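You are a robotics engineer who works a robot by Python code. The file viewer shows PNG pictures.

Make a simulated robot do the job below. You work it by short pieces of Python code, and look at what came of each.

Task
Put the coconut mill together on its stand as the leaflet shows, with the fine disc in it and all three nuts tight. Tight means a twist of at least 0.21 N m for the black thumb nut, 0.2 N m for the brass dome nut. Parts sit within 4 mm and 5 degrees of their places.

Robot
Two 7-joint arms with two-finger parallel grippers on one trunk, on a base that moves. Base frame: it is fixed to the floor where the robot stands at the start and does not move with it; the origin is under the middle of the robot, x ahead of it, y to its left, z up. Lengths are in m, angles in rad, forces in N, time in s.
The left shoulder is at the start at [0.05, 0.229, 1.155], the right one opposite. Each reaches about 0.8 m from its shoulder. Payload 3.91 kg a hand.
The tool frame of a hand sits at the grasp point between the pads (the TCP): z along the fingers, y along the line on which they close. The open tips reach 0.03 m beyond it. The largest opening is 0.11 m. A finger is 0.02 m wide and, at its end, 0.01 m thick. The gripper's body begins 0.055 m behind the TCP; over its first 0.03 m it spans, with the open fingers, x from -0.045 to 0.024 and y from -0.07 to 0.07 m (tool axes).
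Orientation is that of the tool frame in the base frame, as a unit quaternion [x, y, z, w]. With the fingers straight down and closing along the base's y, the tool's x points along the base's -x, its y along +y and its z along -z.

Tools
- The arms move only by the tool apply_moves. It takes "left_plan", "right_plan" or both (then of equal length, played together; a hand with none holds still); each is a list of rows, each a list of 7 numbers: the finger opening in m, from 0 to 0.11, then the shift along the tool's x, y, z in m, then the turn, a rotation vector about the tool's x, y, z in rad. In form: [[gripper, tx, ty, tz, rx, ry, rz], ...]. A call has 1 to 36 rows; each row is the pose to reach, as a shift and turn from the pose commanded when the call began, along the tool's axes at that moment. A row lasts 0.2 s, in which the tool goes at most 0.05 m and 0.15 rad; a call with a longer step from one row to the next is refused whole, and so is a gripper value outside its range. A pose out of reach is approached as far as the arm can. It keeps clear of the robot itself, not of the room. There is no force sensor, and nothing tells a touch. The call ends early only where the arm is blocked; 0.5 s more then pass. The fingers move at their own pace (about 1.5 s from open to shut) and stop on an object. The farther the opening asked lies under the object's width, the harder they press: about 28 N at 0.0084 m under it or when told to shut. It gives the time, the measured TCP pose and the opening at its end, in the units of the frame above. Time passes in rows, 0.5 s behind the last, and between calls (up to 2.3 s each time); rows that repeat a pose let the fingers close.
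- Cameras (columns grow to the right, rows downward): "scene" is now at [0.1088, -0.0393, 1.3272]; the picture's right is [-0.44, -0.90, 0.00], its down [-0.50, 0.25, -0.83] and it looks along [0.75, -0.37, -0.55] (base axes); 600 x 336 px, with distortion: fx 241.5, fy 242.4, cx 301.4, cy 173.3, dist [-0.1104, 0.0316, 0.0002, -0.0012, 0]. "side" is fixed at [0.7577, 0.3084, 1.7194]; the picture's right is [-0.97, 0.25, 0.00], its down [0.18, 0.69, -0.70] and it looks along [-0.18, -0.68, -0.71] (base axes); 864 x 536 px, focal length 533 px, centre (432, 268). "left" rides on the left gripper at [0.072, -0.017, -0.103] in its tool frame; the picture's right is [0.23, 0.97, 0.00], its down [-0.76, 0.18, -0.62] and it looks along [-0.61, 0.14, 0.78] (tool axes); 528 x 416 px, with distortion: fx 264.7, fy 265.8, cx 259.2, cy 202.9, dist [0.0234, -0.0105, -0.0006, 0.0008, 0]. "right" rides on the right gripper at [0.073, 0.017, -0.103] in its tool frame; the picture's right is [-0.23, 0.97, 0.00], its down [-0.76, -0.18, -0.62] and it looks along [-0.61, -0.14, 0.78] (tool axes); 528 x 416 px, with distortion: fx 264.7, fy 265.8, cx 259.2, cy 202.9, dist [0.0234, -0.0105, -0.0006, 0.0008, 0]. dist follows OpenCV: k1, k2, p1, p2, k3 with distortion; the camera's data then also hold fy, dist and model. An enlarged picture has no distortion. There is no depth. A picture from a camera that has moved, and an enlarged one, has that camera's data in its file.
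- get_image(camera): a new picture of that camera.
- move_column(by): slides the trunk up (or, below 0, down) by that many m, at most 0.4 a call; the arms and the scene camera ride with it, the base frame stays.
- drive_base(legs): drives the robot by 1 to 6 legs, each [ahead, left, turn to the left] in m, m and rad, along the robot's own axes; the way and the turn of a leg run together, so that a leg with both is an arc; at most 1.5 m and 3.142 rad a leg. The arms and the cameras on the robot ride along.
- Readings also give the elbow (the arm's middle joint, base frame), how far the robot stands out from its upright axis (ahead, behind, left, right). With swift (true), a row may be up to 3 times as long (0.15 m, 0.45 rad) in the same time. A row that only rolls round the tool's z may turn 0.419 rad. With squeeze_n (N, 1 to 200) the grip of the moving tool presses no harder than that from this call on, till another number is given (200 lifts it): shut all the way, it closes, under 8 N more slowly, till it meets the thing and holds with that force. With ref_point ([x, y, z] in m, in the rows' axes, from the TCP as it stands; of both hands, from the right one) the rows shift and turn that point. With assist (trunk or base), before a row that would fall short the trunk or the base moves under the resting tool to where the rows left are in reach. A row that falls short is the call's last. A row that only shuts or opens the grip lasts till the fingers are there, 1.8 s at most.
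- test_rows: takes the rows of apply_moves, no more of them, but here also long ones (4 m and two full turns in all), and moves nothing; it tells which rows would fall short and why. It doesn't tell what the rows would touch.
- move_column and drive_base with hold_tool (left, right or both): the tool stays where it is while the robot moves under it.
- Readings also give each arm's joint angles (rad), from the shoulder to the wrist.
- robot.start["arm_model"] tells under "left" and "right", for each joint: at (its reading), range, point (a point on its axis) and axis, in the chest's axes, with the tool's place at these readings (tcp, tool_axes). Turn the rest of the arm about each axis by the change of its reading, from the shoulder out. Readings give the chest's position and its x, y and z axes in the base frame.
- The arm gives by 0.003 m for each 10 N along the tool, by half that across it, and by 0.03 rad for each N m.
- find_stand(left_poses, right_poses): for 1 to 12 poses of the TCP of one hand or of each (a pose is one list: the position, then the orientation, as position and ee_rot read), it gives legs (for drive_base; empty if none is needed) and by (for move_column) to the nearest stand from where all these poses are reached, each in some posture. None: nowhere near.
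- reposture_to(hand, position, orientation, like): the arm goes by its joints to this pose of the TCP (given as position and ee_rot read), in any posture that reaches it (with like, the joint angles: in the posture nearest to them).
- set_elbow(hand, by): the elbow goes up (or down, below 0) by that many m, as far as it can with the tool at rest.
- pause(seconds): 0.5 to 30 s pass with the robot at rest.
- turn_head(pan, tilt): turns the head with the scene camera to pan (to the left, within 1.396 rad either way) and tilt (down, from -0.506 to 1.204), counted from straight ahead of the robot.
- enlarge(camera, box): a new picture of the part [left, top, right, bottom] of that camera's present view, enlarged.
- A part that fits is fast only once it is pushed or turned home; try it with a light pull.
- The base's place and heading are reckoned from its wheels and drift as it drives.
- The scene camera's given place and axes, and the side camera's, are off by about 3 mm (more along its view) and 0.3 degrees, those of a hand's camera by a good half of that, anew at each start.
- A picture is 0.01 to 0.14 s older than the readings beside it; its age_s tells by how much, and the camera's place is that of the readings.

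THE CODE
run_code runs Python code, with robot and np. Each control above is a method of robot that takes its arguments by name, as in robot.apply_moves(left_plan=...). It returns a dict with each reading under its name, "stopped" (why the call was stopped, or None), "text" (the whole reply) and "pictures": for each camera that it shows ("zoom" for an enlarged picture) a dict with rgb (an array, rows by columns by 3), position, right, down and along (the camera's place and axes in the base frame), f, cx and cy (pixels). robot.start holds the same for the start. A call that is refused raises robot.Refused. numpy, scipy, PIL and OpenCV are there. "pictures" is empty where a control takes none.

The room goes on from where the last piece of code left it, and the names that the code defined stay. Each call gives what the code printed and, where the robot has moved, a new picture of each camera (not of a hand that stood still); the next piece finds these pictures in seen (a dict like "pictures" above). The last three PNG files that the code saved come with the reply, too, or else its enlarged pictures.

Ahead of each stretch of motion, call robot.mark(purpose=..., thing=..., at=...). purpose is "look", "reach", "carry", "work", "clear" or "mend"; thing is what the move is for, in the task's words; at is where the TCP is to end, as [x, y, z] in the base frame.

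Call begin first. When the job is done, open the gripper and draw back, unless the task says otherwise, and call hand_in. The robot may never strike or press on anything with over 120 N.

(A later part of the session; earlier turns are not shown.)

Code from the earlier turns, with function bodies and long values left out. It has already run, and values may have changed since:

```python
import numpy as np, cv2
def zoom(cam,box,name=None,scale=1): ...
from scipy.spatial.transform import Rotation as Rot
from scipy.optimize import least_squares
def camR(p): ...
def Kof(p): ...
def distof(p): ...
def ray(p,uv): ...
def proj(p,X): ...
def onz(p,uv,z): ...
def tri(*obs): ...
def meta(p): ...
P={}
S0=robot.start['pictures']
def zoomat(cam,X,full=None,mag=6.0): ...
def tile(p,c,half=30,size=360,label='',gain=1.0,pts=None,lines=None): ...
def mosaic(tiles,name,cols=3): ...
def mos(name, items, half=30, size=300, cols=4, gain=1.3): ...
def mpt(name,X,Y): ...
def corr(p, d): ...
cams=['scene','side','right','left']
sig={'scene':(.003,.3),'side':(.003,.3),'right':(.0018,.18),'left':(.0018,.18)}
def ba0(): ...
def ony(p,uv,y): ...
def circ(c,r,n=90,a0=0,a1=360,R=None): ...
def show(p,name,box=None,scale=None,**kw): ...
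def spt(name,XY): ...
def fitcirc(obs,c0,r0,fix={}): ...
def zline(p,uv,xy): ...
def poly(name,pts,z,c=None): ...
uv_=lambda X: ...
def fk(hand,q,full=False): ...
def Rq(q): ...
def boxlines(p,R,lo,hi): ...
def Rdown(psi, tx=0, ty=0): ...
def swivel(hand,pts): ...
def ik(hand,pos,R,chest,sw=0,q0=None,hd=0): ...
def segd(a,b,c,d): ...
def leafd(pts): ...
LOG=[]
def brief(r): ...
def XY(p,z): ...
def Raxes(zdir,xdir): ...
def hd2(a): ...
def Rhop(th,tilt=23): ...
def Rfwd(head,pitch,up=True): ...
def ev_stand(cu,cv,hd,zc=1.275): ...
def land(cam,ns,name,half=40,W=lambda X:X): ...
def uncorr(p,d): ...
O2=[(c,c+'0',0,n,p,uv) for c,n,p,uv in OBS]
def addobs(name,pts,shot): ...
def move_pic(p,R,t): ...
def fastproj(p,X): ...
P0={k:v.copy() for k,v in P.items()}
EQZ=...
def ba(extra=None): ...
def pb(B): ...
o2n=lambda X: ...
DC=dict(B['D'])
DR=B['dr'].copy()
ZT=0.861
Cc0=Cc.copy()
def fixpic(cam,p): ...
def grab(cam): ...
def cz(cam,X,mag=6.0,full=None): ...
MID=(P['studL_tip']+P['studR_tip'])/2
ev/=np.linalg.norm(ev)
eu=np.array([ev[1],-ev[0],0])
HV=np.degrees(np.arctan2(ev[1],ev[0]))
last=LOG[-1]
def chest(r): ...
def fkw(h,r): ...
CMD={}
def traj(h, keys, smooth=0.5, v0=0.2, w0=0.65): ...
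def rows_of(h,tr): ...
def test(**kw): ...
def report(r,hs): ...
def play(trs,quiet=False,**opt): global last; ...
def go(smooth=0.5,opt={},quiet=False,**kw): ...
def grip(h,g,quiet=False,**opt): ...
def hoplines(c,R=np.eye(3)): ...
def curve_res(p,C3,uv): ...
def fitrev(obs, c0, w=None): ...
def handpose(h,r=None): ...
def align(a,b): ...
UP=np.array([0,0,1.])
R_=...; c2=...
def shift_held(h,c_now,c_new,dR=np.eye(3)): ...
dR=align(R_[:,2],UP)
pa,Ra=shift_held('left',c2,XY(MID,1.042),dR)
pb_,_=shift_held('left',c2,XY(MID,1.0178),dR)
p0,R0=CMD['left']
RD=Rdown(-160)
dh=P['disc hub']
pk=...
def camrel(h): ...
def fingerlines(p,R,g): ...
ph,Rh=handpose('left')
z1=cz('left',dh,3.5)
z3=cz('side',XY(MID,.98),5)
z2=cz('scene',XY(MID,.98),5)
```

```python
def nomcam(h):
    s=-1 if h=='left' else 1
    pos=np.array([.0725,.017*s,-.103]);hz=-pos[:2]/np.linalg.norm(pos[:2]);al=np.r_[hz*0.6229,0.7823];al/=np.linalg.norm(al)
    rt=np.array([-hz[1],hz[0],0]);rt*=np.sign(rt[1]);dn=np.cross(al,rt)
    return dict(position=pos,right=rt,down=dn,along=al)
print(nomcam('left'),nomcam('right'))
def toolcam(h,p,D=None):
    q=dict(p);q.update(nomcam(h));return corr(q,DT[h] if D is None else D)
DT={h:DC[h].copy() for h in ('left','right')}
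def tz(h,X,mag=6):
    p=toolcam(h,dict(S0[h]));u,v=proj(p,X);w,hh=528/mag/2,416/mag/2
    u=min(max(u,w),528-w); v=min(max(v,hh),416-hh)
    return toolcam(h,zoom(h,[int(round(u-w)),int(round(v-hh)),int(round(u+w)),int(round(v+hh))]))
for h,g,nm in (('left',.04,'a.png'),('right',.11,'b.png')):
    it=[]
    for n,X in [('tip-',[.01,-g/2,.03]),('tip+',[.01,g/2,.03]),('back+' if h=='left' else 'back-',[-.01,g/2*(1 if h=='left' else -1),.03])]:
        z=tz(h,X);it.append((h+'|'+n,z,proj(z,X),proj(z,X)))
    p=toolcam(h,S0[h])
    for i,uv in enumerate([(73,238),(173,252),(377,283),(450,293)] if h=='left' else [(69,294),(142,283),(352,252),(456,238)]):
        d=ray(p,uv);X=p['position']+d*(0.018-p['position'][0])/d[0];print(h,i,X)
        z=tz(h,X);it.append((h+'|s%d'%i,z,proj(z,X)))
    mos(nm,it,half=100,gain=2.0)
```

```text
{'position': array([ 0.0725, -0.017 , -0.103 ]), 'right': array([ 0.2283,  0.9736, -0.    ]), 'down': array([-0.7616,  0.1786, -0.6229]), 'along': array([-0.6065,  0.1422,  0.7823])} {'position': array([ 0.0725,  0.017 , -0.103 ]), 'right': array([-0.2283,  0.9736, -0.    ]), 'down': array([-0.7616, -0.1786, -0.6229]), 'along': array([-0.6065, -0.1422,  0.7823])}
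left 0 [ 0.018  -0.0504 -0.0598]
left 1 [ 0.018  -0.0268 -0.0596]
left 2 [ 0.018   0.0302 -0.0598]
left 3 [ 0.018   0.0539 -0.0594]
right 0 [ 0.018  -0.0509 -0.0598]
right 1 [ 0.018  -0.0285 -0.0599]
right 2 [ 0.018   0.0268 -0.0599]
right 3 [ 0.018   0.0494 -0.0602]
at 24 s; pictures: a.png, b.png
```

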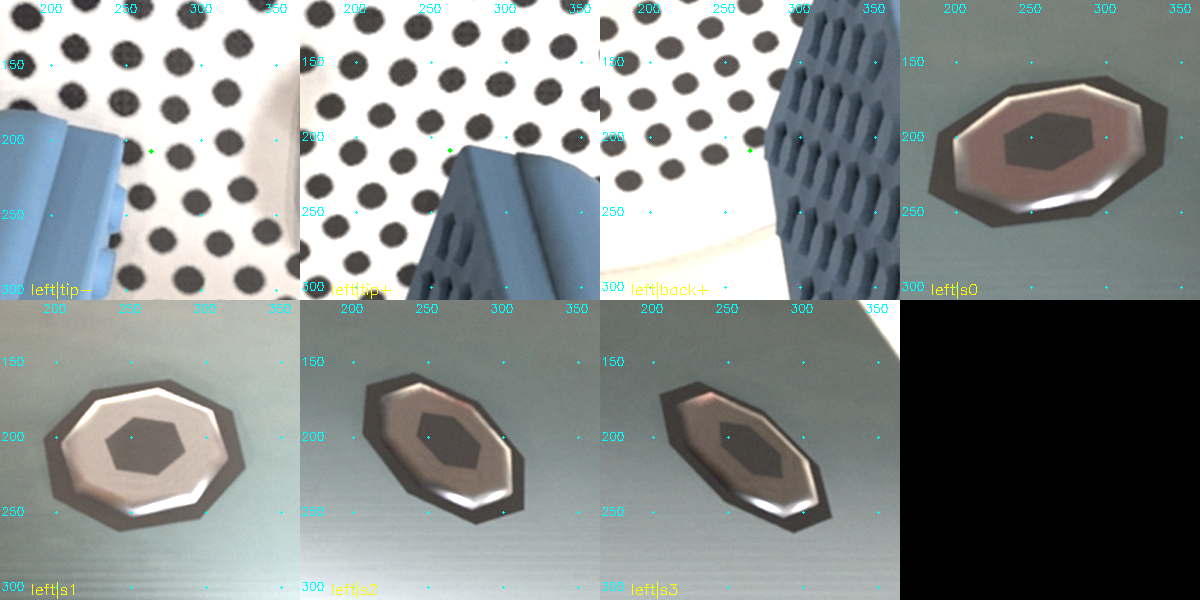

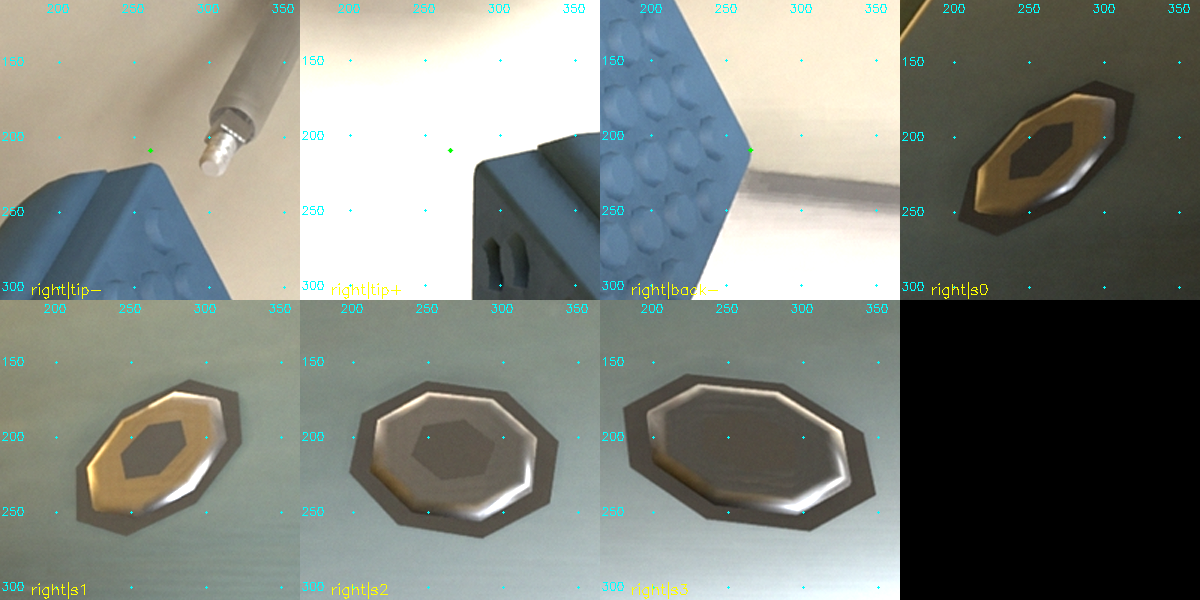

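```python
OT=[]
for nm,g,pts in (('a.png',.0402,[(124,136),(466,145),(765,156),(1048,142),(146,446),(449,441),(751,449)]),('b.png',.11,[(157,162),(475,164),(752,153),(1041,151),(154,449),(454,449),(748,449)])):
    for q in pts:
        l,p,uv=mpt(nm,*q);h,n=l.split('|');OT.append((h,n,g,meta(p),uv))
def geo(n,g,G):
    xs,zs,y1,y2,hw,e,zt=G
    if n[0]=='s': return np.array([xs,[-y2,-y1,y1,y2][int(n[1])],zs])
    return np.array([hw if n[0]=='t' else -hw,(g/2+e)*(1 if n[-1]=='+' else -1),zt])
def ba2():
    ns=sorted({o[3] for o in O2});shots=sorted({o[1] for o in O2 if o[0]!='side'});nS=len(shots)
    def un(x): return x[:24].reshape(4,6),x[24:27],x[27:34],x[34:34+6*nS].reshape(-1,6),x[34+6*nS:].reshape(-1,3)
    G0=np.array([.018,-.06,.028,.051,.01,.001,.03])
    def res(x):
        D,dr,G,N,X=un(x);r=[];Rd=Rot.from_euler('z',dr[2]).as_matrix();td=np.r_[dr[:2],0]+Cc0-Rd@Cc0
        for c,s,stn,n,p,uv in O2:
            d=D[cams.index(c)]+(N[shots.index(s)] if c!='side' else 0);q=corr(p,d)
            if stn==0:q=move_pic(q,Rd,td)
            r+=list((fastproj(q,X[ns.index(n)])-uv)/(0.7 if c in('scene','side') else 1.0))
        for h,n,g,p,uv in OT: r+=list((fastproj(toolcam(h,p,D[cams.index(h)]),geo(n,g,G))-uv)/(2 if n[0]=='s' else 2))
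        for i,c in enumerate(cams): r+=list(D[i,:3]/(sig[c][0]*np.array([1,1,1.5])))+list(D[i,3:]/np.radians(sig[c][1]))
        r+=list((N/np.array([.0007]*3+[.001]*3)).ravel())+list(dr/[.01,.01,.01])+list((G-G0)/[.005,.005,.005,.005,.0005,.001,.0005])
        g=lambda n:X[ns.index(n)]
        for a_,b_ in EQZ: r.append((g(a_)[2]-g(b_)[2])/.0001)
        r.append((np.linalg.norm(g('studL_tip')-g('studR_tip'))-np.linalg.norm(g('barL')-g('barR')))/.0001)
        return np.array(r)
    x0=np.r_[np.concatenate([DC[c] for c in cams]),DR,G0,np.zeros(6*nS),np.concatenate([P[n] for n in ns])]
    s=least_squares(res,x0,x_scale=1e-3,max_nfev=12)
    D,dr,G,N,X=un(s.x);cov=np.linalg.inv(s.jac.T@s.jac)
    print('G',G*1000);print('tool res',np.round(s.fun[2*len(O2):2*len(O2)+2*len(OT)].reshape(-1,2)*2,1).tolist());print('sd',np.round(np.sqrt(np.diag(cov))[:24].reshape(4,6)*1000,2))
    return dict(D=dict(zip(cams,D)),dr=dr,G=G,N=dict(zip(shots,N)),X=dict(zip(ns,X)),res=s.fun[:2*len(O2)].reshape(-1,2))
B2=ba2();pb(B2)
```

```text
G [ 23.2231 -63.9776  25.7126  46.8294  10.0627   1.2012  30.0827]
tool res [[0.3, 1.8], [0.5, 1.5], [-0.1, -4.2], [0.4, -0.9], [-0.5, -0.3], [0.4, 0.5], [-0.8, 1.3], [-1.0, -0.7], [-0.0, -1.8], [1.4, 3.4], [0.8, -0.4], [-0.6, 0.9], [-1.1, 2.1], [0.8, -2.7]]
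sd [[0.89 1.03 0.97 1.51 1.37 1.07]
 [1.44 1.31 1.81 0.98 1.16 1.42]
 [0.17 0.36 0.66 1.44 1.1  0.8 ]
 [0.17 0.36 0.68 1.45 1.16 0.85]]
scene [1.4614 3.12   2.2862] [-0.2488 -0.0746  0.3826]
side [ 1.6936  1.8619 -5.2957] [0.1443 0.0266 0.0756]
right [-0.9414  0.6922 -0.1078] [-0.0685 -0.0988 -0.152 ]
left [ 0.2575  0.7143 -1.7631] [ 0.1053 -0.019   0.1288]
drift [-3.3348  2.0195  3.568 ]
left0 [ 0.16  0.38 -0.29 -0.36 -0.03 -0.01]
left1 [ 0.1  -0.49 -0.81  0.48 -0.26 -0.45]
right0 [-0.18 -0.03  0.25  0.01 -0.28 -0.  ]
right1 [ 0.19  0.43  0.89  0.11 -0.24  0.92]
scene0 [ 0.19  0.09 -0.   -0.23 -0.16  0.42]
scene1 [-0.11  0.08  0.06  0.08  0.11 -0.17]
barL [ 0.6845 -0.0533  0.8671] [-0.3  1.5 -1.7]
barR [ 0.5833 -0.212   0.8671] [-0.7  0.9 -1.7]
barmid [ 0.6339 -0.1327  0.8671] [-0.5  1.2 -1.7]
crankhole [ 0.4576 -0.6482  0.8671] [-0.9 -0.9 -1.7]
disc hub [ 0.7774 -0.1846  0.8772] [ 0.1  1.1 -1.8]
leaf TL [ 0.6636 -0.6474  1.125 ] [-0.1 -0.5 -0.7]
leaf TR [ 0.5402 -1.0516  1.1247] [-0.4 -2.6 -0.7]
nutA [ 0.8557 -0.6964  0.874 ] [ 0.6 -0.8 -1.8]
nutB [ 0.3212 -1.0072  0.874 ] [-1.3 -2.6 -1.8]
rotor [ 0.7301 -0.9533  0.9965] [ 0.4 -1.9 -1.2]
scr_bl [ 0.6962 -0.4196  0.8726] [-0.1  0.2 -1.8]
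scr_fl [ 0.589  -0.3801  0.8726] [-0.5  0.3 -1.8]
scr_fr [ 0.5405 -0.512   0.8726] [-0.6 -0.4 -1.8]
studL_tip [ 0.6508 -0.3775  1.0646] [-0.3  0.4 -1. ]
studR_tip [ 0.5858 -0.5542  1.0646] [-0.4 -0.3 -1. ]
at 24 s; pictures: none, as the robot has not moved
```

```python
DT={h:B2['D'][h].copy() for h in ('left','right')}
BIAS={h:np.array([.0002,.0004,.0005,0,0,.0015]) for h in ('left','right')};BIAS['right'][:]=0
def est(h,free=True,r=None,verbose=False):
    r=r or last
    pc=grab(h);nc=nomcam(h);Rc=camR(pc).T@camR(nc);L=[(np.array(r[h+'_position']),Rq(r[h+'_ee_rot']),1),fkw(h,r)+(1,),(pc['position']-Rc@nc['position'],Rc,1)]
    p0,R0=CMD[h]
    V=[np.r_[p-p0,Rot.from_matrix(R@R0.T).as_rotvec()] for p,R,w in L];W=[1,1,1]
    if verbose: print(np.round(np.array(V)*1000,1))
    if free: V.append(BIAS[h]);W.append(1.5)
    v=np.average(V,axis=0,weights=W)
    return p0+v[:3],Rot.from_rotvec(v[3:]).as_matrix()@R0
def hz(h,X,mag=6,pose=None):
    ph,Rh=pose;return move_pic(tz(h,Rh.T@(np.array(X)-ph),mag),Rh,ph)
EH=est('left',verbose=True)
it=[]
z=hz('left',dh,6,EH);it.append(('left|disc hub',z,proj(z,dh)))
z=hz('left',P['barR'],6,EH);it.append(('left|barR',z,proj(z,P['barR'])))
z=hz('left',P['barmid'],6,EH);it.append(('left|barmid',z,proj(z,P['barmid'])))
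mos('a.png',it,half=110,size=400,cols=3)
z1=hz('left',dh,2.2,EH);show(z1,'b.png',grid=False)
```

```text
[[ 0.4  0.6 -0.   2.3 -1.6 -1.3]
 [ 0.7  0.1  1.2  0.3 -0.8  1. ]
 [ 1.9 -0.2  0.2  2.  -1.   0.9]]
at 24 s; pictures: a.png, b.png
```

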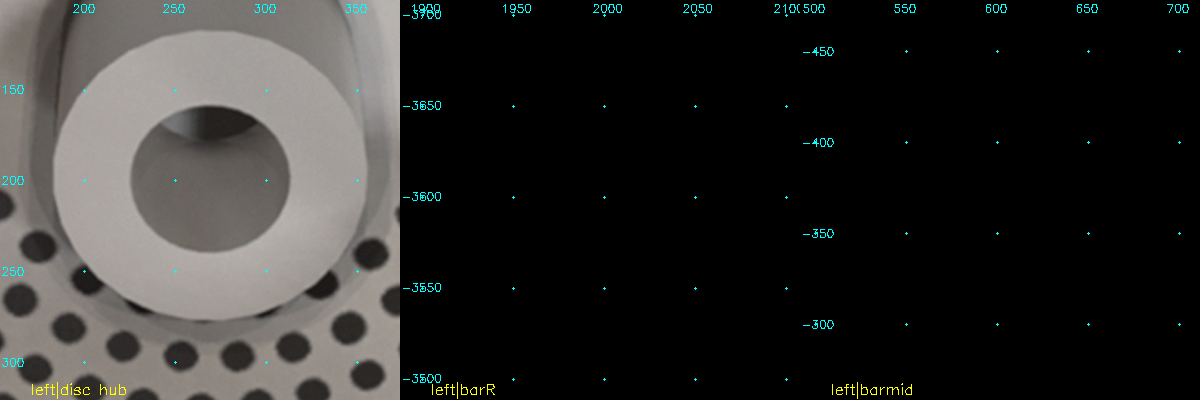

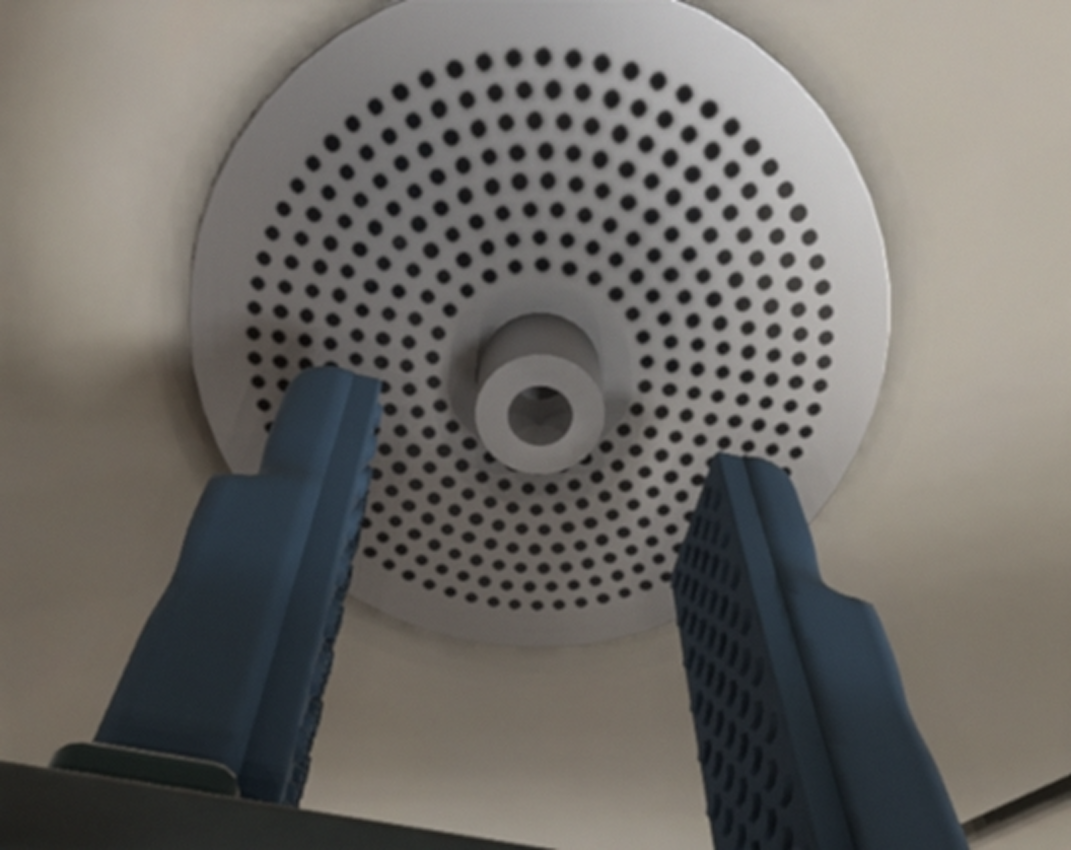

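```python
import inspect
def addh(name,pts,shot):
    for X,Y in pts:
        l,p,uv=mpt(name,X,Y);c,n=l.split('|');O2.append((c,c+str(shot)+'e',1,n,uncorr(p,DT[c]),uv))
addh('a.png',[(210,179)],2)
def ba3(verbose=True):
    ns=sorted({o[3] for o in O2});shots=sorted({o[1] for o in O2 if o[0]!='side'});nS=len(shots)
    SN=np.array([[.0004]*3+[.0007]*3 if s[-1]=='e' else [.0007]*3+[.001]*3 for s in shots])
    def un(x): return x[:24].reshape(4,6),x[24:27],x[27:34],x[34:34+6*nS].reshape(-1,6),x[34+6*nS:].reshape(-1,3)
    G0=np.array([.022,-.063,.026,.047,.01,.001,.03])
    def res(x):
        D,dr,G,N,X=un(x);r=[];Rd=Rot.from_euler('z',dr[2]).as_matrix();td=np.r_[dr[:2],0]+Cc0-Rd@Cc0
        for c,s,stn,n,p,uv in O2:
            d=D[cams.index(c)]+(N[shots.index(s)] if c!='side' else 0);q=corr(p,d)
            if stn==0:q=move_pic(q,Rd,td)
            r+=list((fastproj(q,X[ns.index(n)])-uv)/(0.7 if c in('scene','side') else 1.2))
        for h,n,g,p,uv in OT: r+=list((fastproj(toolcam(h,p,D[cams.index(h)]),geo(n,g,G))-uv)/2.5)
        for i,c in enumerate(cams): r+=list(D[i,:3]/(sig[c][0]*np.array([1,1,1.5])))+list(D[i,3:]/np.radians(sig[c][1]))
        r+=list((N/SN).ravel())+list(dr/[.01,.01,.01])+list((G-G0)/[.005,.005,.005,.005,.0005,.001,.0005])
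        g=lambda n:X[ns.index(n)]
        for a_,b_ in EQZ: r.append((g(a_)[2]-g(b_)[2])/.0001)
        r.append((np.linalg.norm(g('studL_tip')-g('studR_tip'))-np.linalg.norm(g('barL')-g('barR')))/.0001)
        return np.array(r)
    x0=np.r_[np.concatenate([DC[c] for c in cams]),DR,G0,np.zeros(6*nS),np.concatenate([P[n] for n in ns])]
    s=least_squares(res,x0,x_scale=1e-3,max_nfev=10)
    D,dr,G,N,X=un(s.x)
    B=dict(D=dict(zip(cams,D)),dr=dr,G=G,N=dict(zip(shots,N)),X=dict(zip(ns,X)),res=s.fun[:2*len(O2)].reshape(-1,2))
    if verbose: print('G',G*1000);pb(B)
    return B
def adopt(B):
    global DC,DT,DR,MID,ZT,o2n,ev,eu,HV,SC
    ns=[n for n in B['X'] if n in P0 and n!='rotor']
    A_=np.array([P0[n] for n in ns]);B_=np.array([B['X'][n] for n in ns])
    Rr_,_=Rot.align_vectors(B_-B_.mean(0),A_-A_.mean(0));SC=np.sqrt(((B_-B_.mean(0))**2).sum()/((A_-A_.mean(0))**2).sum())
    o2n=lambda X:SC*Rr_.apply(np.array(X)-A_.mean(0))+B_.mean(0)
    for n in P0: P[n]=o2n(P0[n])
    for n in B['X']: P[n]=B['X'][n].copy()
    DC=dict(B['D']);DT={h:DC[h].copy() for h in ('left','right')};DR=B['dr'].copy()
    MID=(P['studL_tip']+P['studR_tip'])/2;ZT=P['barL'][2]-.008
    ev=P['studL_tip']-P['studR_tip'];ev[2]=0;ev/=np.linalg.norm(ev);eu=np.array([ev[1],-ev[0],0]);HV=np.degrees(np.arctan2(ev[1],ev[0]))
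    print('scale',SC,'MID',MID,'ZT',ZT,'HV',HV)
print('disc by size',fitcirc([spt('b.png',[(191,320),(887,300),(540,646),(260,97),(800,68)])],dh-[0,0,.015],.0515,{'r':.0515}))
B3=ba3();adopt(B3)
```

```text
disc by size (array([ 0.7757, -0.1861,  0.8624,  0.0515]), array([-1.1, -2.4,  1.8,  0.1,  1.7]))
G [ 23.2238 -64.0032  25.6513  46.7192  10.0436   1.167   30.0509]
scene [1.5129 2.9337 2.5056] [-0.2715 -0.0471  0.3778]
side [ 1.915   2.0226 -4.1829] [0.1622 0.0399 0.0683]
right [-0.9317  0.7733  0.0168] [-0.0408 -0.1104 -0.1409]
left [ 0.302   0.803  -1.6475] [ 0.1381 -0.0397  0.1248]
drift [-3.1605  1.4184  3.6147]
left0 [ 0.04  0.28 -0.26 -0.28 -0.1   0.05]
left1 [-0.15 -0.76 -0.8   0.7  -0.28 -0.43]
left2e [ 0.05  0.19  0.04 -0.1   0.03  0.01]
right0 [-0.13 -0.04  0.19  0.03 -0.21 -0.04]
right1 [ 0.1   0.27  0.82  0.06 -0.26  0.68]
scene0 [ 0.09  0.06  0.03 -0.21 -0.23  0.38]
scene1 [-0.01  0.1   0.03  0.03  0.2  -0.14]
barL [ 0.684  -0.0542  0.8674] [-0.8  0.6 -1.4]
barR [ 0.583  -0.2128  0.8674] [-1.   0.2 -1.4]
barmid [ 0.6335 -0.1335  0.8674] [-0.9  0.4 -1.4]
crankhole [ 0.4573 -0.6485  0.8674] [-1.1 -1.2 -1.4]
disc hub [ 0.7768 -0.1853  0.8774] [-0.5  0.3 -1.5]
leaf TL [ 0.6633 -0.6476  1.1251] [-0.4 -0.7 -0.6]
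leaf TR [ 0.5399 -1.0515  1.1249] [-0.7 -2.5 -0.6]
nutA [ 0.855  -0.6966  0.8743] [-0.1 -1.  -1.5]
nutB [ 0.3211 -1.0074  0.8743] [-1.4 -2.8 -1.5]
rotor [ 0.7296 -0.9532  0.9967] [-0.1 -1.9 -1. ]
scr_bl [ 0.6957 -0.4201  0.8729] [-0.6 -0.3 -1.4]
scr_fl [ 0.5886 -0.3807  0.8729] [-0.8 -0.3 -1.4]
scr_fr [ 0.5402 -0.5124  0.8729] [-0.9 -0.8 -1.4]
studL_tip [ 0.6505 -0.3779  1.0647] [-0.6 -0.1 -0.8]
studR_tip [ 0.5855 -0.5544  1.0648] [-0.7 -0.5 -0.8]
scale 1.0058749317575524 MID [ 0.618  -0.4662  1.0647] ZT 0.8593847712163913 HV 69.7950369358434
at 24 s; pictures: none, as the robot has not moved
```

```python
def cmdfor(h,X,E):
    # command position that brings the true TCP (estimated E) to X
    return CMD[h][0]+(np.array(X)-E[0])
dh=P['disc hub']
g0=cmdfor('left',XY([.7765,-.1856],.8945),EH)
go(left=[dict(p=g0,v=.06,g=.032)],smooth=.3)
grip('left',0.0)
EH=est('left',verbose=True)
z1=hz('left',dh,2.2,EH);show(z1,'a.png',grid=False,lines=[proj(z1,circ(XY(EH[0],.8624),.0515))])
```

```text
left t 25.4 pos [ 0.7765 -0.1846  0.8938] read-cmd mm [ 0.7  1.2 -0.2] fk-cmd [1.5 1.3 0.7] rot mrad [ 2.   0.3 -1.3] fkrot [ 2.8 -0.1  1.6] 
   grip 0.0314 q [ 1.381  0.501 -1.901  1.34  -1.649  1.127 -1.909] elbow [0.5923 0.0101 1.2131] chest [ 0.2665 -0.3518  1.2748]
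left t 26.2 pos [ 0.776  -0.1846  0.8961] read-cmd mm [0.2 1.2 2.1] fk-cmd [1.3 0.5 1.8] rot mrad [ 2.3 -1.6 -1.3] fkrot [1.3 0.4 1.5] 
   grip 0.0169 q [ 1.382  0.501 -1.899  1.342 -1.648  1.129 -1.908] elbow [0.5884 0.0089 1.2152] chest [ 0.2664 -0.3518  1.2748]
[[ 0.2  1.2  2.1  2.3 -1.6 -1.3]
 [ 1.3  0.5  1.8  1.3  0.4  1.5]
 [ 2.3  0.8  1.8  3.8 -1.1  1.7]]
at 26 s; pictures: scene, left, side, a.png
```

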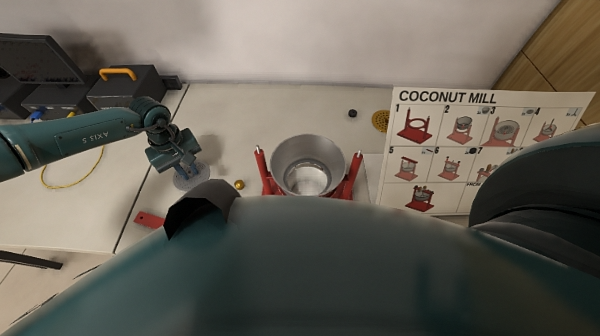

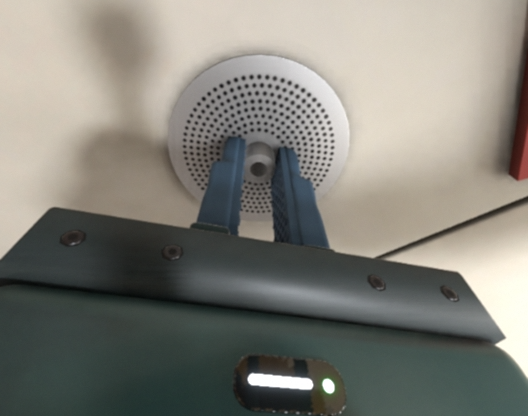

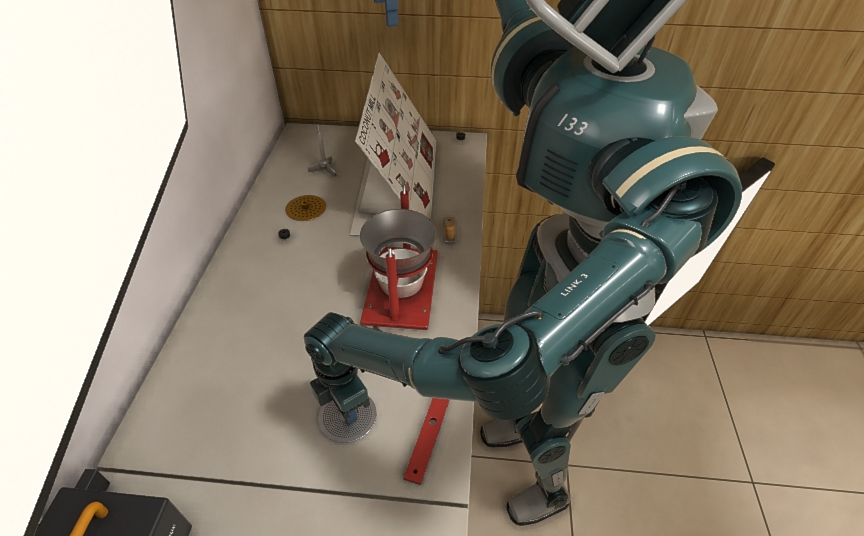

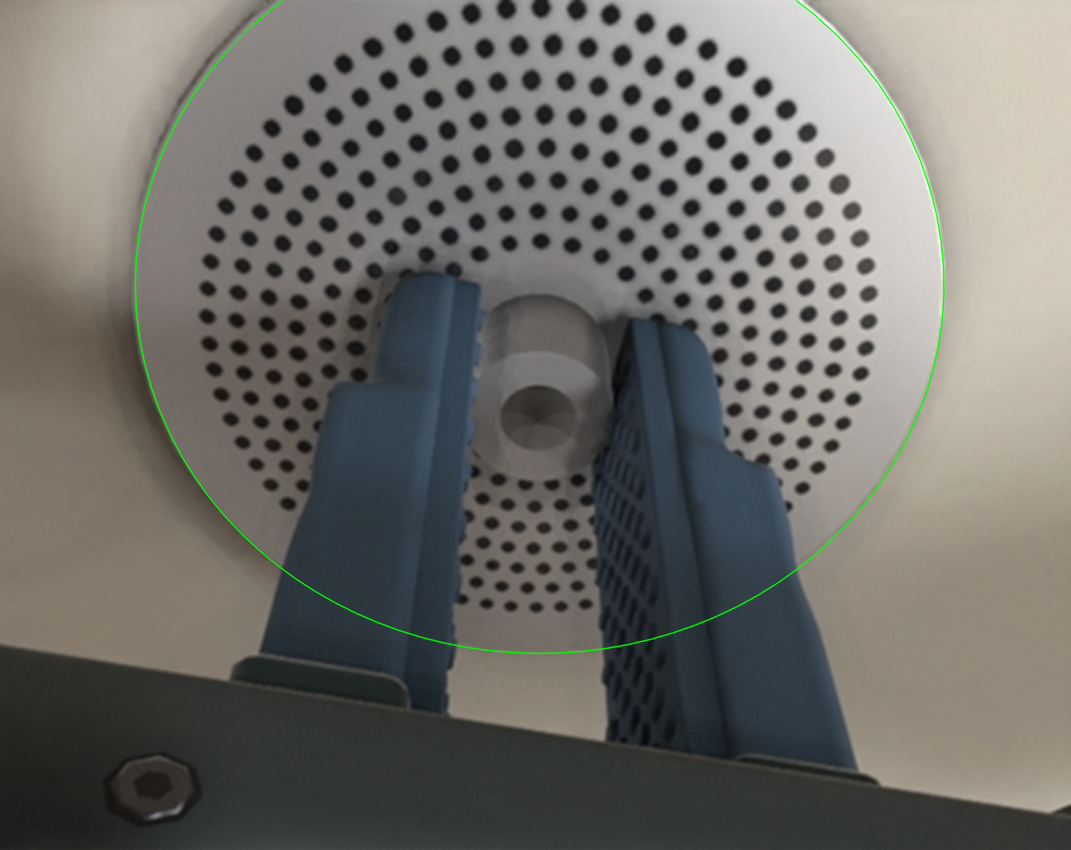

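```python
RINGZ=o2n([0.6205,-0.4655,0.9691])[2];RIMZ=RINGZ+.0498;LEDGE=RIMZ-.0625;print(RINGZ,RIMZ,LEDGE)
BIAS['left'][:3]=[.0006,.0006,.0007]
p0=CMD['left'][0]
tgt=XY(MID,LEDGE+.036)-BIAS['left'][:3]
robot.mark(purpose='carry',thing='fine disc',at=tgt.tolist())
pk=[dict(p=XY(p0,.96),v=.15),dict(p=XY(p0,1.135)+[-.03,-.05,0],v=.22),dict(p=XY(tgt,1.135),v=.22),dict(p=tgt+[0,0,.022],v=.13)]
test(left=pk)
go(left=pk,smooth=.5)
EH=est('left',verbose=True)
z1=hz('left',XY(MID,.98),1.5,EH);show(z1,'a.png',grid=False,lines=[proj(z1,l) for l in hoplines(XY(MID,RIMZ))[:2]],gain=1.3)
z3=cz('side',XY(MID,.99),5);show(z3,'c.png',box=[180,30,680,530],lines=[proj(z3,l) for l in hoplines(XY(MID,RIMZ))[:2]],gain=1.4,grid=False)
```

```text
0.967165232609971 1.016965232609971 0.954465232609971
20 rows: every row is in reach
left t 30.5 pos [ 0.6176 -0.4664  1.0131] read-cmd mm [0.2 0.4 1.3] fk-cmd [0.7 0.8 1.6] rot mrad [ 2.   0.3 -1.3] fkrot [ 2.6 -0.4  2.7] 
   grip 0.0169 q [ 1.618 -0.117 -1.843  1.552 -1.517  1.297 -1.138] elbow [ 0.6202 -0.1781  1.2831] chest [ 0.2666 -0.3518  1.2751]
[[ 0.2  0.4  1.3  2.   0.3 -1.3]
 [ 0.7  0.8  1.6  2.6 -0.4  2.7]
 [ 0.9  0.2 -0.1  1.9 -0.   1.8]]
at 31 s; pictures: scene, left, side, a.png, c.png
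```

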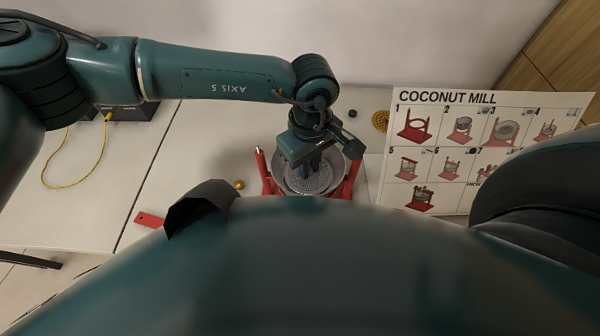

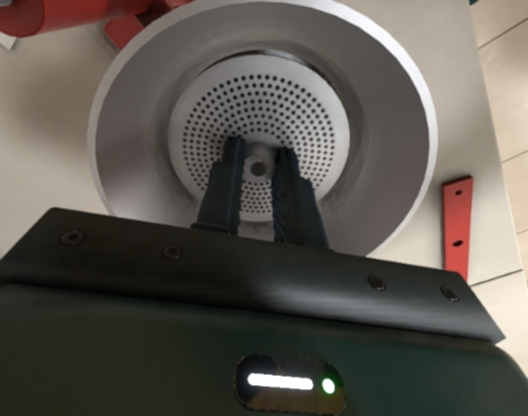

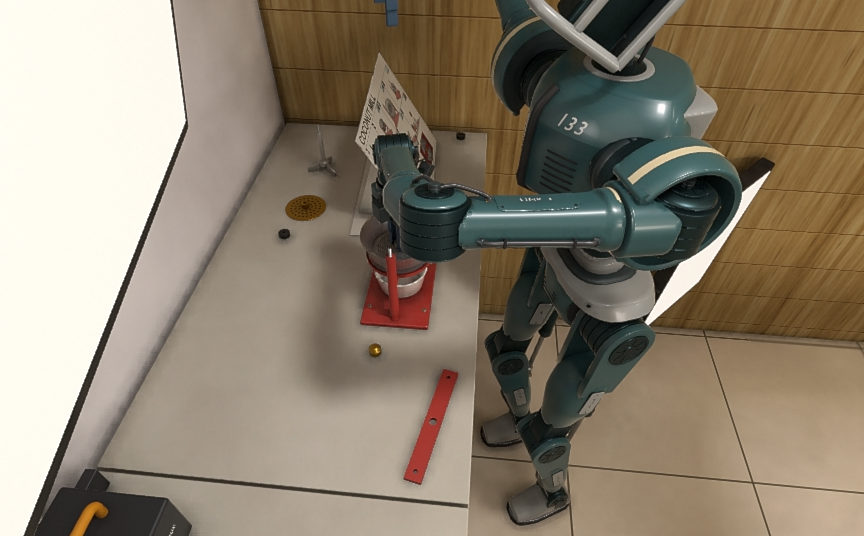

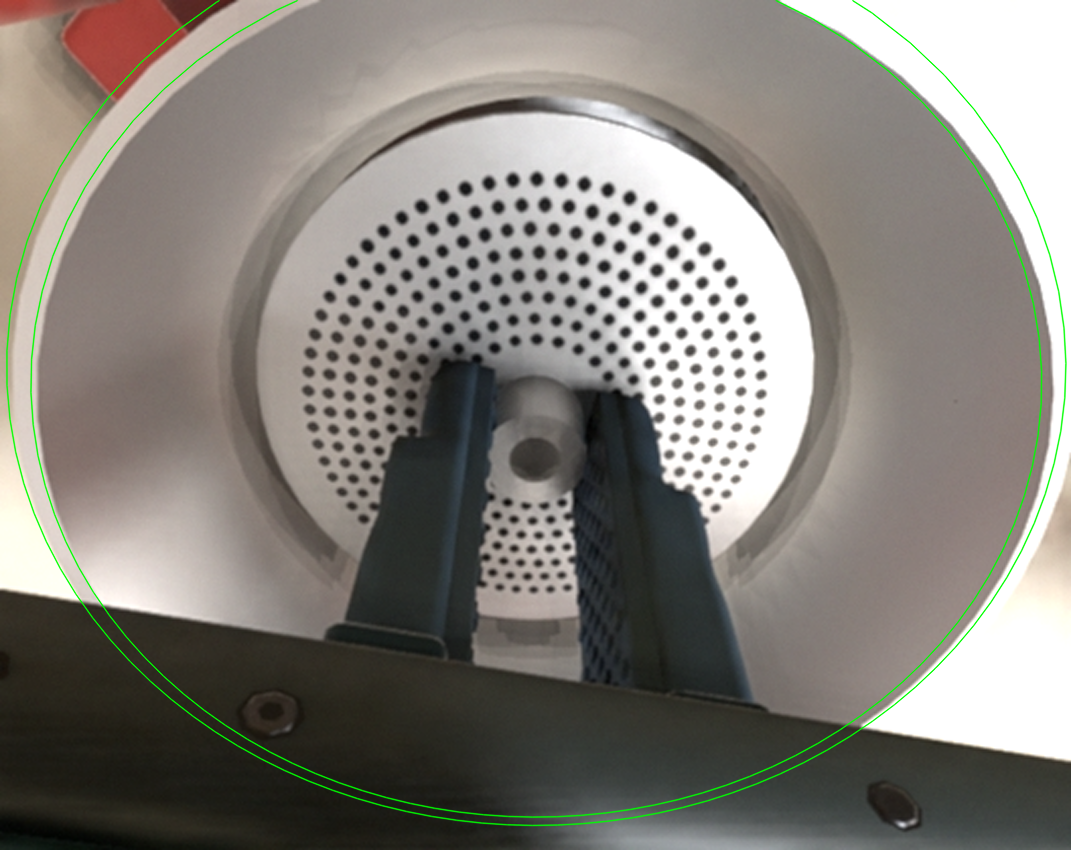

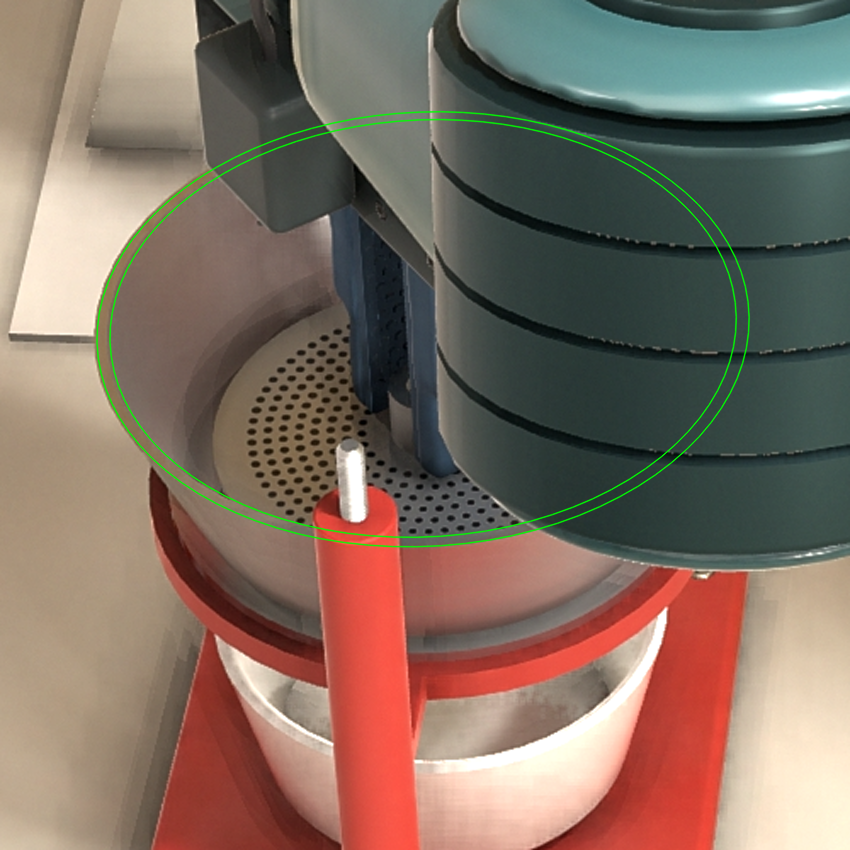

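```python
rim=fitcirc([spt('a.png',[(38,380),(1053,390),(100,140),(940,110),(90,590),(960,620),(230,20),(830,24)])],XY(MID,RIMZ),.073,{'r':.073})
print('rim',rim,(rim[0][:3]-XY(MID,RIMZ))*1000)
dsc=fitcirc([spt('a.png',[(257,360),(814,360),(540,112),(530,620),(345,180),(740,188),(330,541),(740,541)])],XY(MID,.98),.0515,{'r':.0516})
print('disc',dsc,(dsc[0][:3]-XY(MID,LEDGE+.003))*1000, 'in tool',EH[1].T@(dsc[0][:3]-EH[0]))
```

```text
rim (array([ 0.6174, -0.4664,  1.0169,  0.073 ]), array([-5.1,  3.4,  3.1, -1. ,  0.7, -0.2,  2.4, -3.3])) [-0.5728 -0.1779 -0.0535]
disc (array([ 0.6173, -0.4666,  0.9804,  0.0516]), array([-0.2, -0.8, -0.6, -0.6, -0.1,  1.2,  0.9,  0.1])) [-0.732  -0.4628 22.9752] in tool [ 0.0008 -0.0001  0.0322]
at 31 s; pictures: none, as the robot has not moved
```

```python
p0=CMD['left'][0]
go(left=[dict(p=p0+[0,.0005,-.004],v=.03),dict(p=p0+[0,.0005,-.0232],v=.025)],smooth=.3)
EH=est('left',verbose=True)
z1=hz('left',XY(MID,.96),1.5,EH);show(z1,'a.png',grid=False,lines=[proj(z1,circ(XY(MID,LEDGE+.003),.0516))],gain=1.3)
```

```text
left t 32.0 pos [ 0.6169 -0.4663  0.9909] read-cmd mm [-0.5 -0.   2.3] fk-cmd [0.7 1.2 1.8] rot mrad [ 2.3 -1.6 -1.3] fkrot [3.7 0.4 2.3] 
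   grip 0.0169 q [ 1.578 -0.126 -1.88   1.532 -1.55   1.265 -1.14 ] elbow [ 0.621  -0.1769  1.269 ] chest [ 0.2664 -0.3516  1.2752]
[[-0.5 -0.   2.3  2.3 -1.6 -1.3]
 [ 0.7  1.2  1.8  3.7  0.4  2.3]
 [ 1.1 -0.8  0.5  1.1  1.6  0.2]]
at 32 s; pictures: scene, left, side, a.png
```

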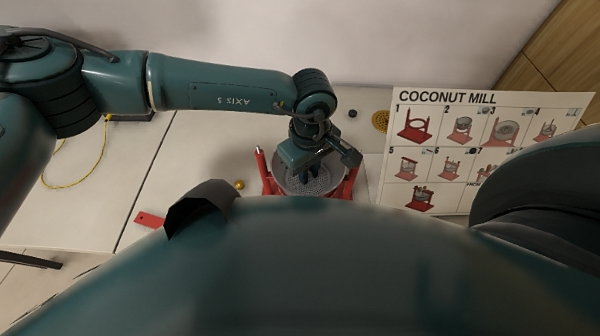

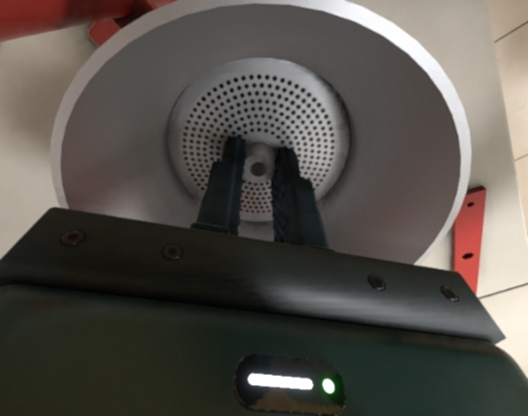

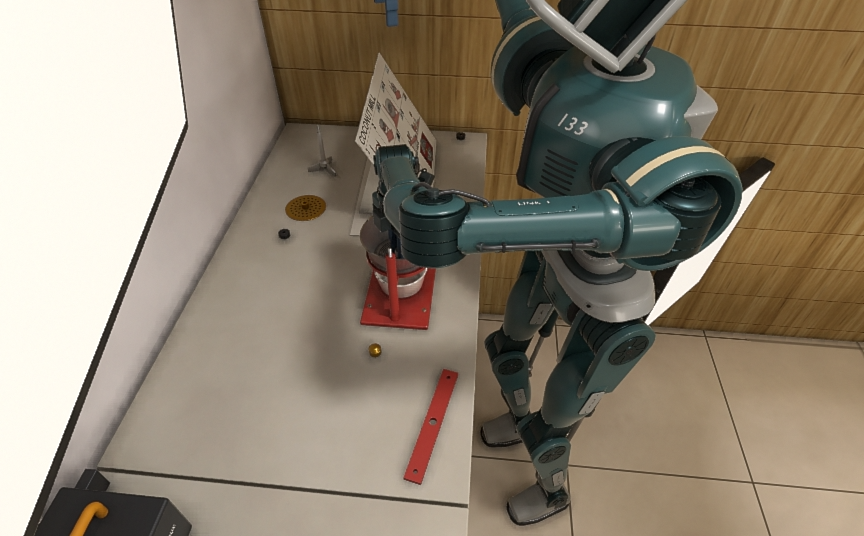

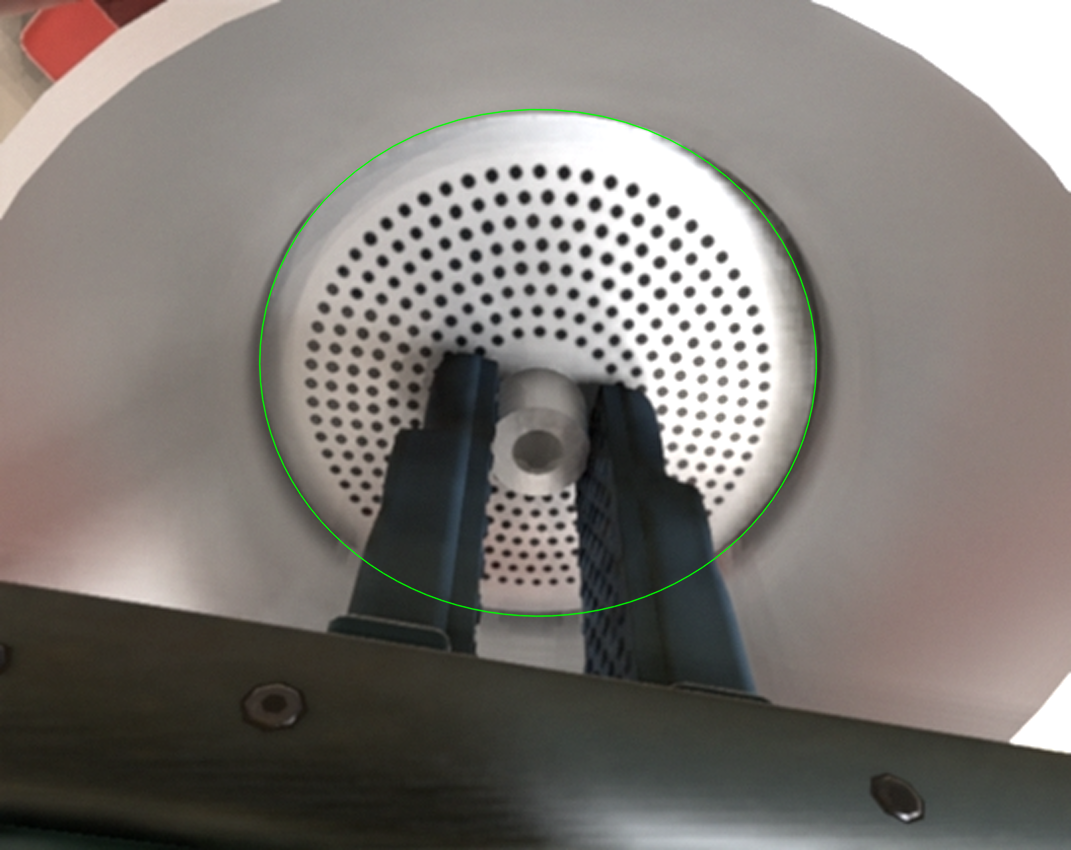

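```python
p0=CMD['left'][0]
robot.mark(purpose='clear',thing='fine disc',at=XY(p0,1.13).tolist())
grip('left',.034,quiet=True)
hb=np.degrees(np.arctan2(*(P['barL']-P['barR'])[[1,0]]));print(hb)
RB=Rdown(hb-180);bm=P['barmid']
kl=[dict(p=XY(p0,1.04),v=.12),dict(p=XY(p0,1.135),v=.2),dict(p=XY(bm,1.1)+[0,-.06,0],R=RB,v=.22,g=.05),dict(p=XY(bm,.99),v=.2),dict(p=XY(bm,.925)-BIAS['left'][:3],v=.12)]
ro=P['rotor'];RR=Rdown(90)
kr=[dict(p=XY(ro,1.22)+[-.01,.02,0],R=RR,g=.036,w=.65),dict(p=XY(ro,1.12),v=.18),dict(p=XY(ro,1.045),v=.12)]
test(left=kl,right=kr)
robot.mark(purpose='reach',thing='rotor',at=XY(ro,.98).tolist())
go(left=kl,right=kr)
def armpts(h,r=None):
    r=r or last;c,Rc=chest(r);return fk(h,r[h+'_joint angles'],True)[2]@Rc.T+c
print(leafd(armpts('right')),swivel('right',armpts('right')))
```

```text
57.49043699427024
21 rows: every row is in reach
left t 37.3 pos [ 0.633  -0.1343  0.9246] read-cmd mm [ 0.1 -0.2  0.3] fk-cmd [-0.1  0.5  1.2] rot mrad [-2.9  5.3 -0.1] fkrot [-2.6  3.2 -0.3] 
   grip 0.0503 q [ 1.531  0.899 -2.068  2.037 -1.847  1.115 -0.934] elbow [0.5189 0.108  1.2517] chest [ 0.2657 -0.3519  1.2699]
right t 37.3 pos [ 0.7294 -0.9529  1.0473] read-cmd mm [-0.2  0.3  2.3] fk-cmd [-0.5  0.1  1.6] rot mrad [-0.   2.8 -1.4] fkrot [ 1.7  3.  -1.4] 
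   grip 0.0356 q [-1.019  2.136  0.321  0.977 -0.848  1.166 -1.937] elbow [ 0.4714 -0.8395  1.3456] chest [ 0.2657 -0.3519  1.2699]
0.15901073669716245 46.37220600845054
at 37 s; pictures: scene, right, left, side
```

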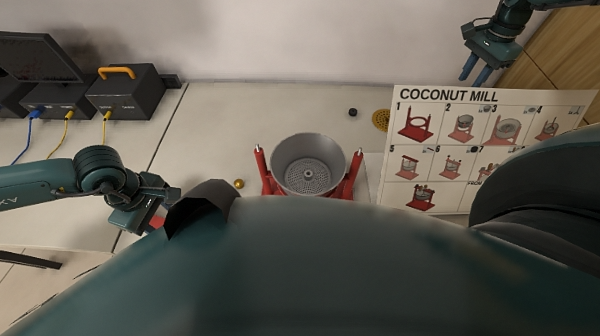

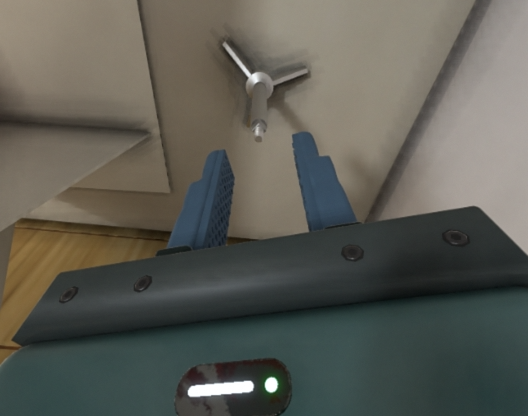

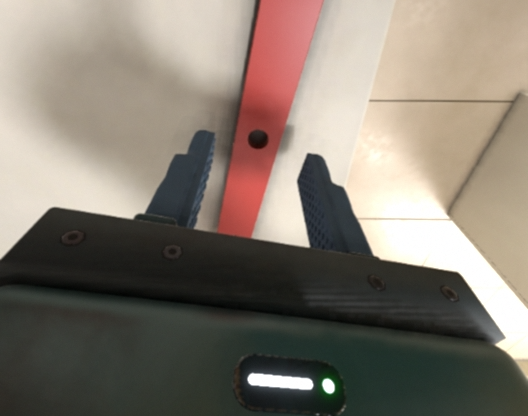

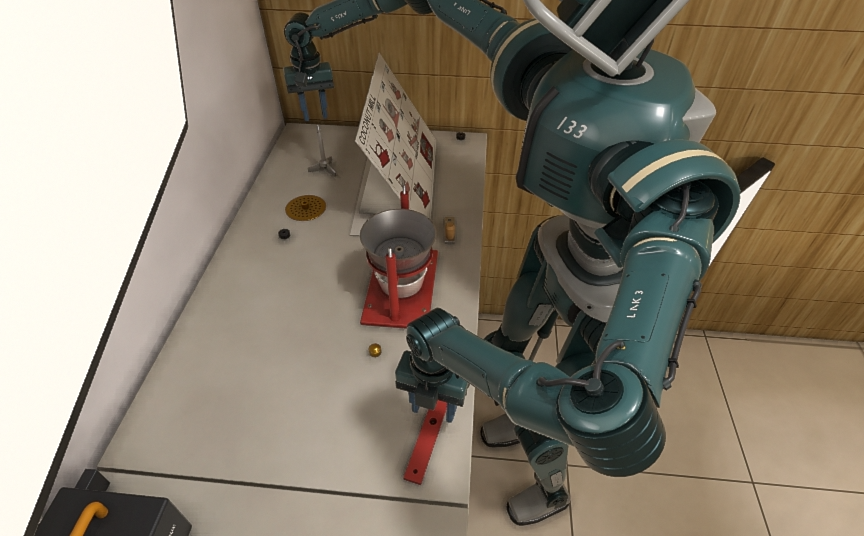

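```python
def trows(h,poses): 
    r=robot.test_rows(**{h+'_plan':rows_of(h,[(np.array(p,float),R,.02) for p,R in poses])});print(r['text'])
trows('right',[(XY(ro,.98),RR),(XY(ro,1.08),RR),([.79,-.66,1.19],Rdown(150)),(XY(MID,1.2),Rdown(219)),(XY(MID,1.078),Rdown(219))])
ER=est('right',verbose=True);EL=est('left',verbose=True)
za=hz('right',ro-[0,0,.01],6,ER);zb=hz('right',XY(ro,ZT+.015),3,ER);zc=hz('left',bm,6,EL)
show(za,'a.png',grid=False,gain=1.3,pts=proj(za,ro));show(zb,'b.png',grid=False,gain=1.3,pts=proj(zb,XY(ro,ZT+.025)))
zs=cz('scene',XY(MID,.972));zd=cz('side',XY(MID,.972))
mos('c.png',[('left|barmid',zc,proj(zc,bm)),('scene|hubseat',zs,proj(zs,XY(MID,LEDGE+.018))),('side|hubseat',zd,proj(zd,XY(MID,LEDGE+.018)))],half=90,size=400,cols=3,gain=1.6)
```

```text
right hand would fall short: row 1 (row 1: joint 1 at its end (1 is at the shoulder); short by 0.006 m and 0.0 rad; another posture of the arm reaches the last pose; with assist the robot looks for a place from which the rows are in reach)
[[-0.2  0.3  2.3 -0.   2.8 -1.4]
 [-0.5  0.1  1.6  1.7  3.  -1.4]
 [-0.5  0.2  2.3  3.4  3.4  0.9]]
[[ 0.1 -0.2  0.3 -2.9  5.3 -0.1]
 [-0.1  0.5  1.2 -2.6  3.2 -0.3]
 [ 0.3  0.9 -0.4 -1.2  4.4 -1.1]]
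at 37 s; pictures: scene, side, a.png, b.png, c.png
```

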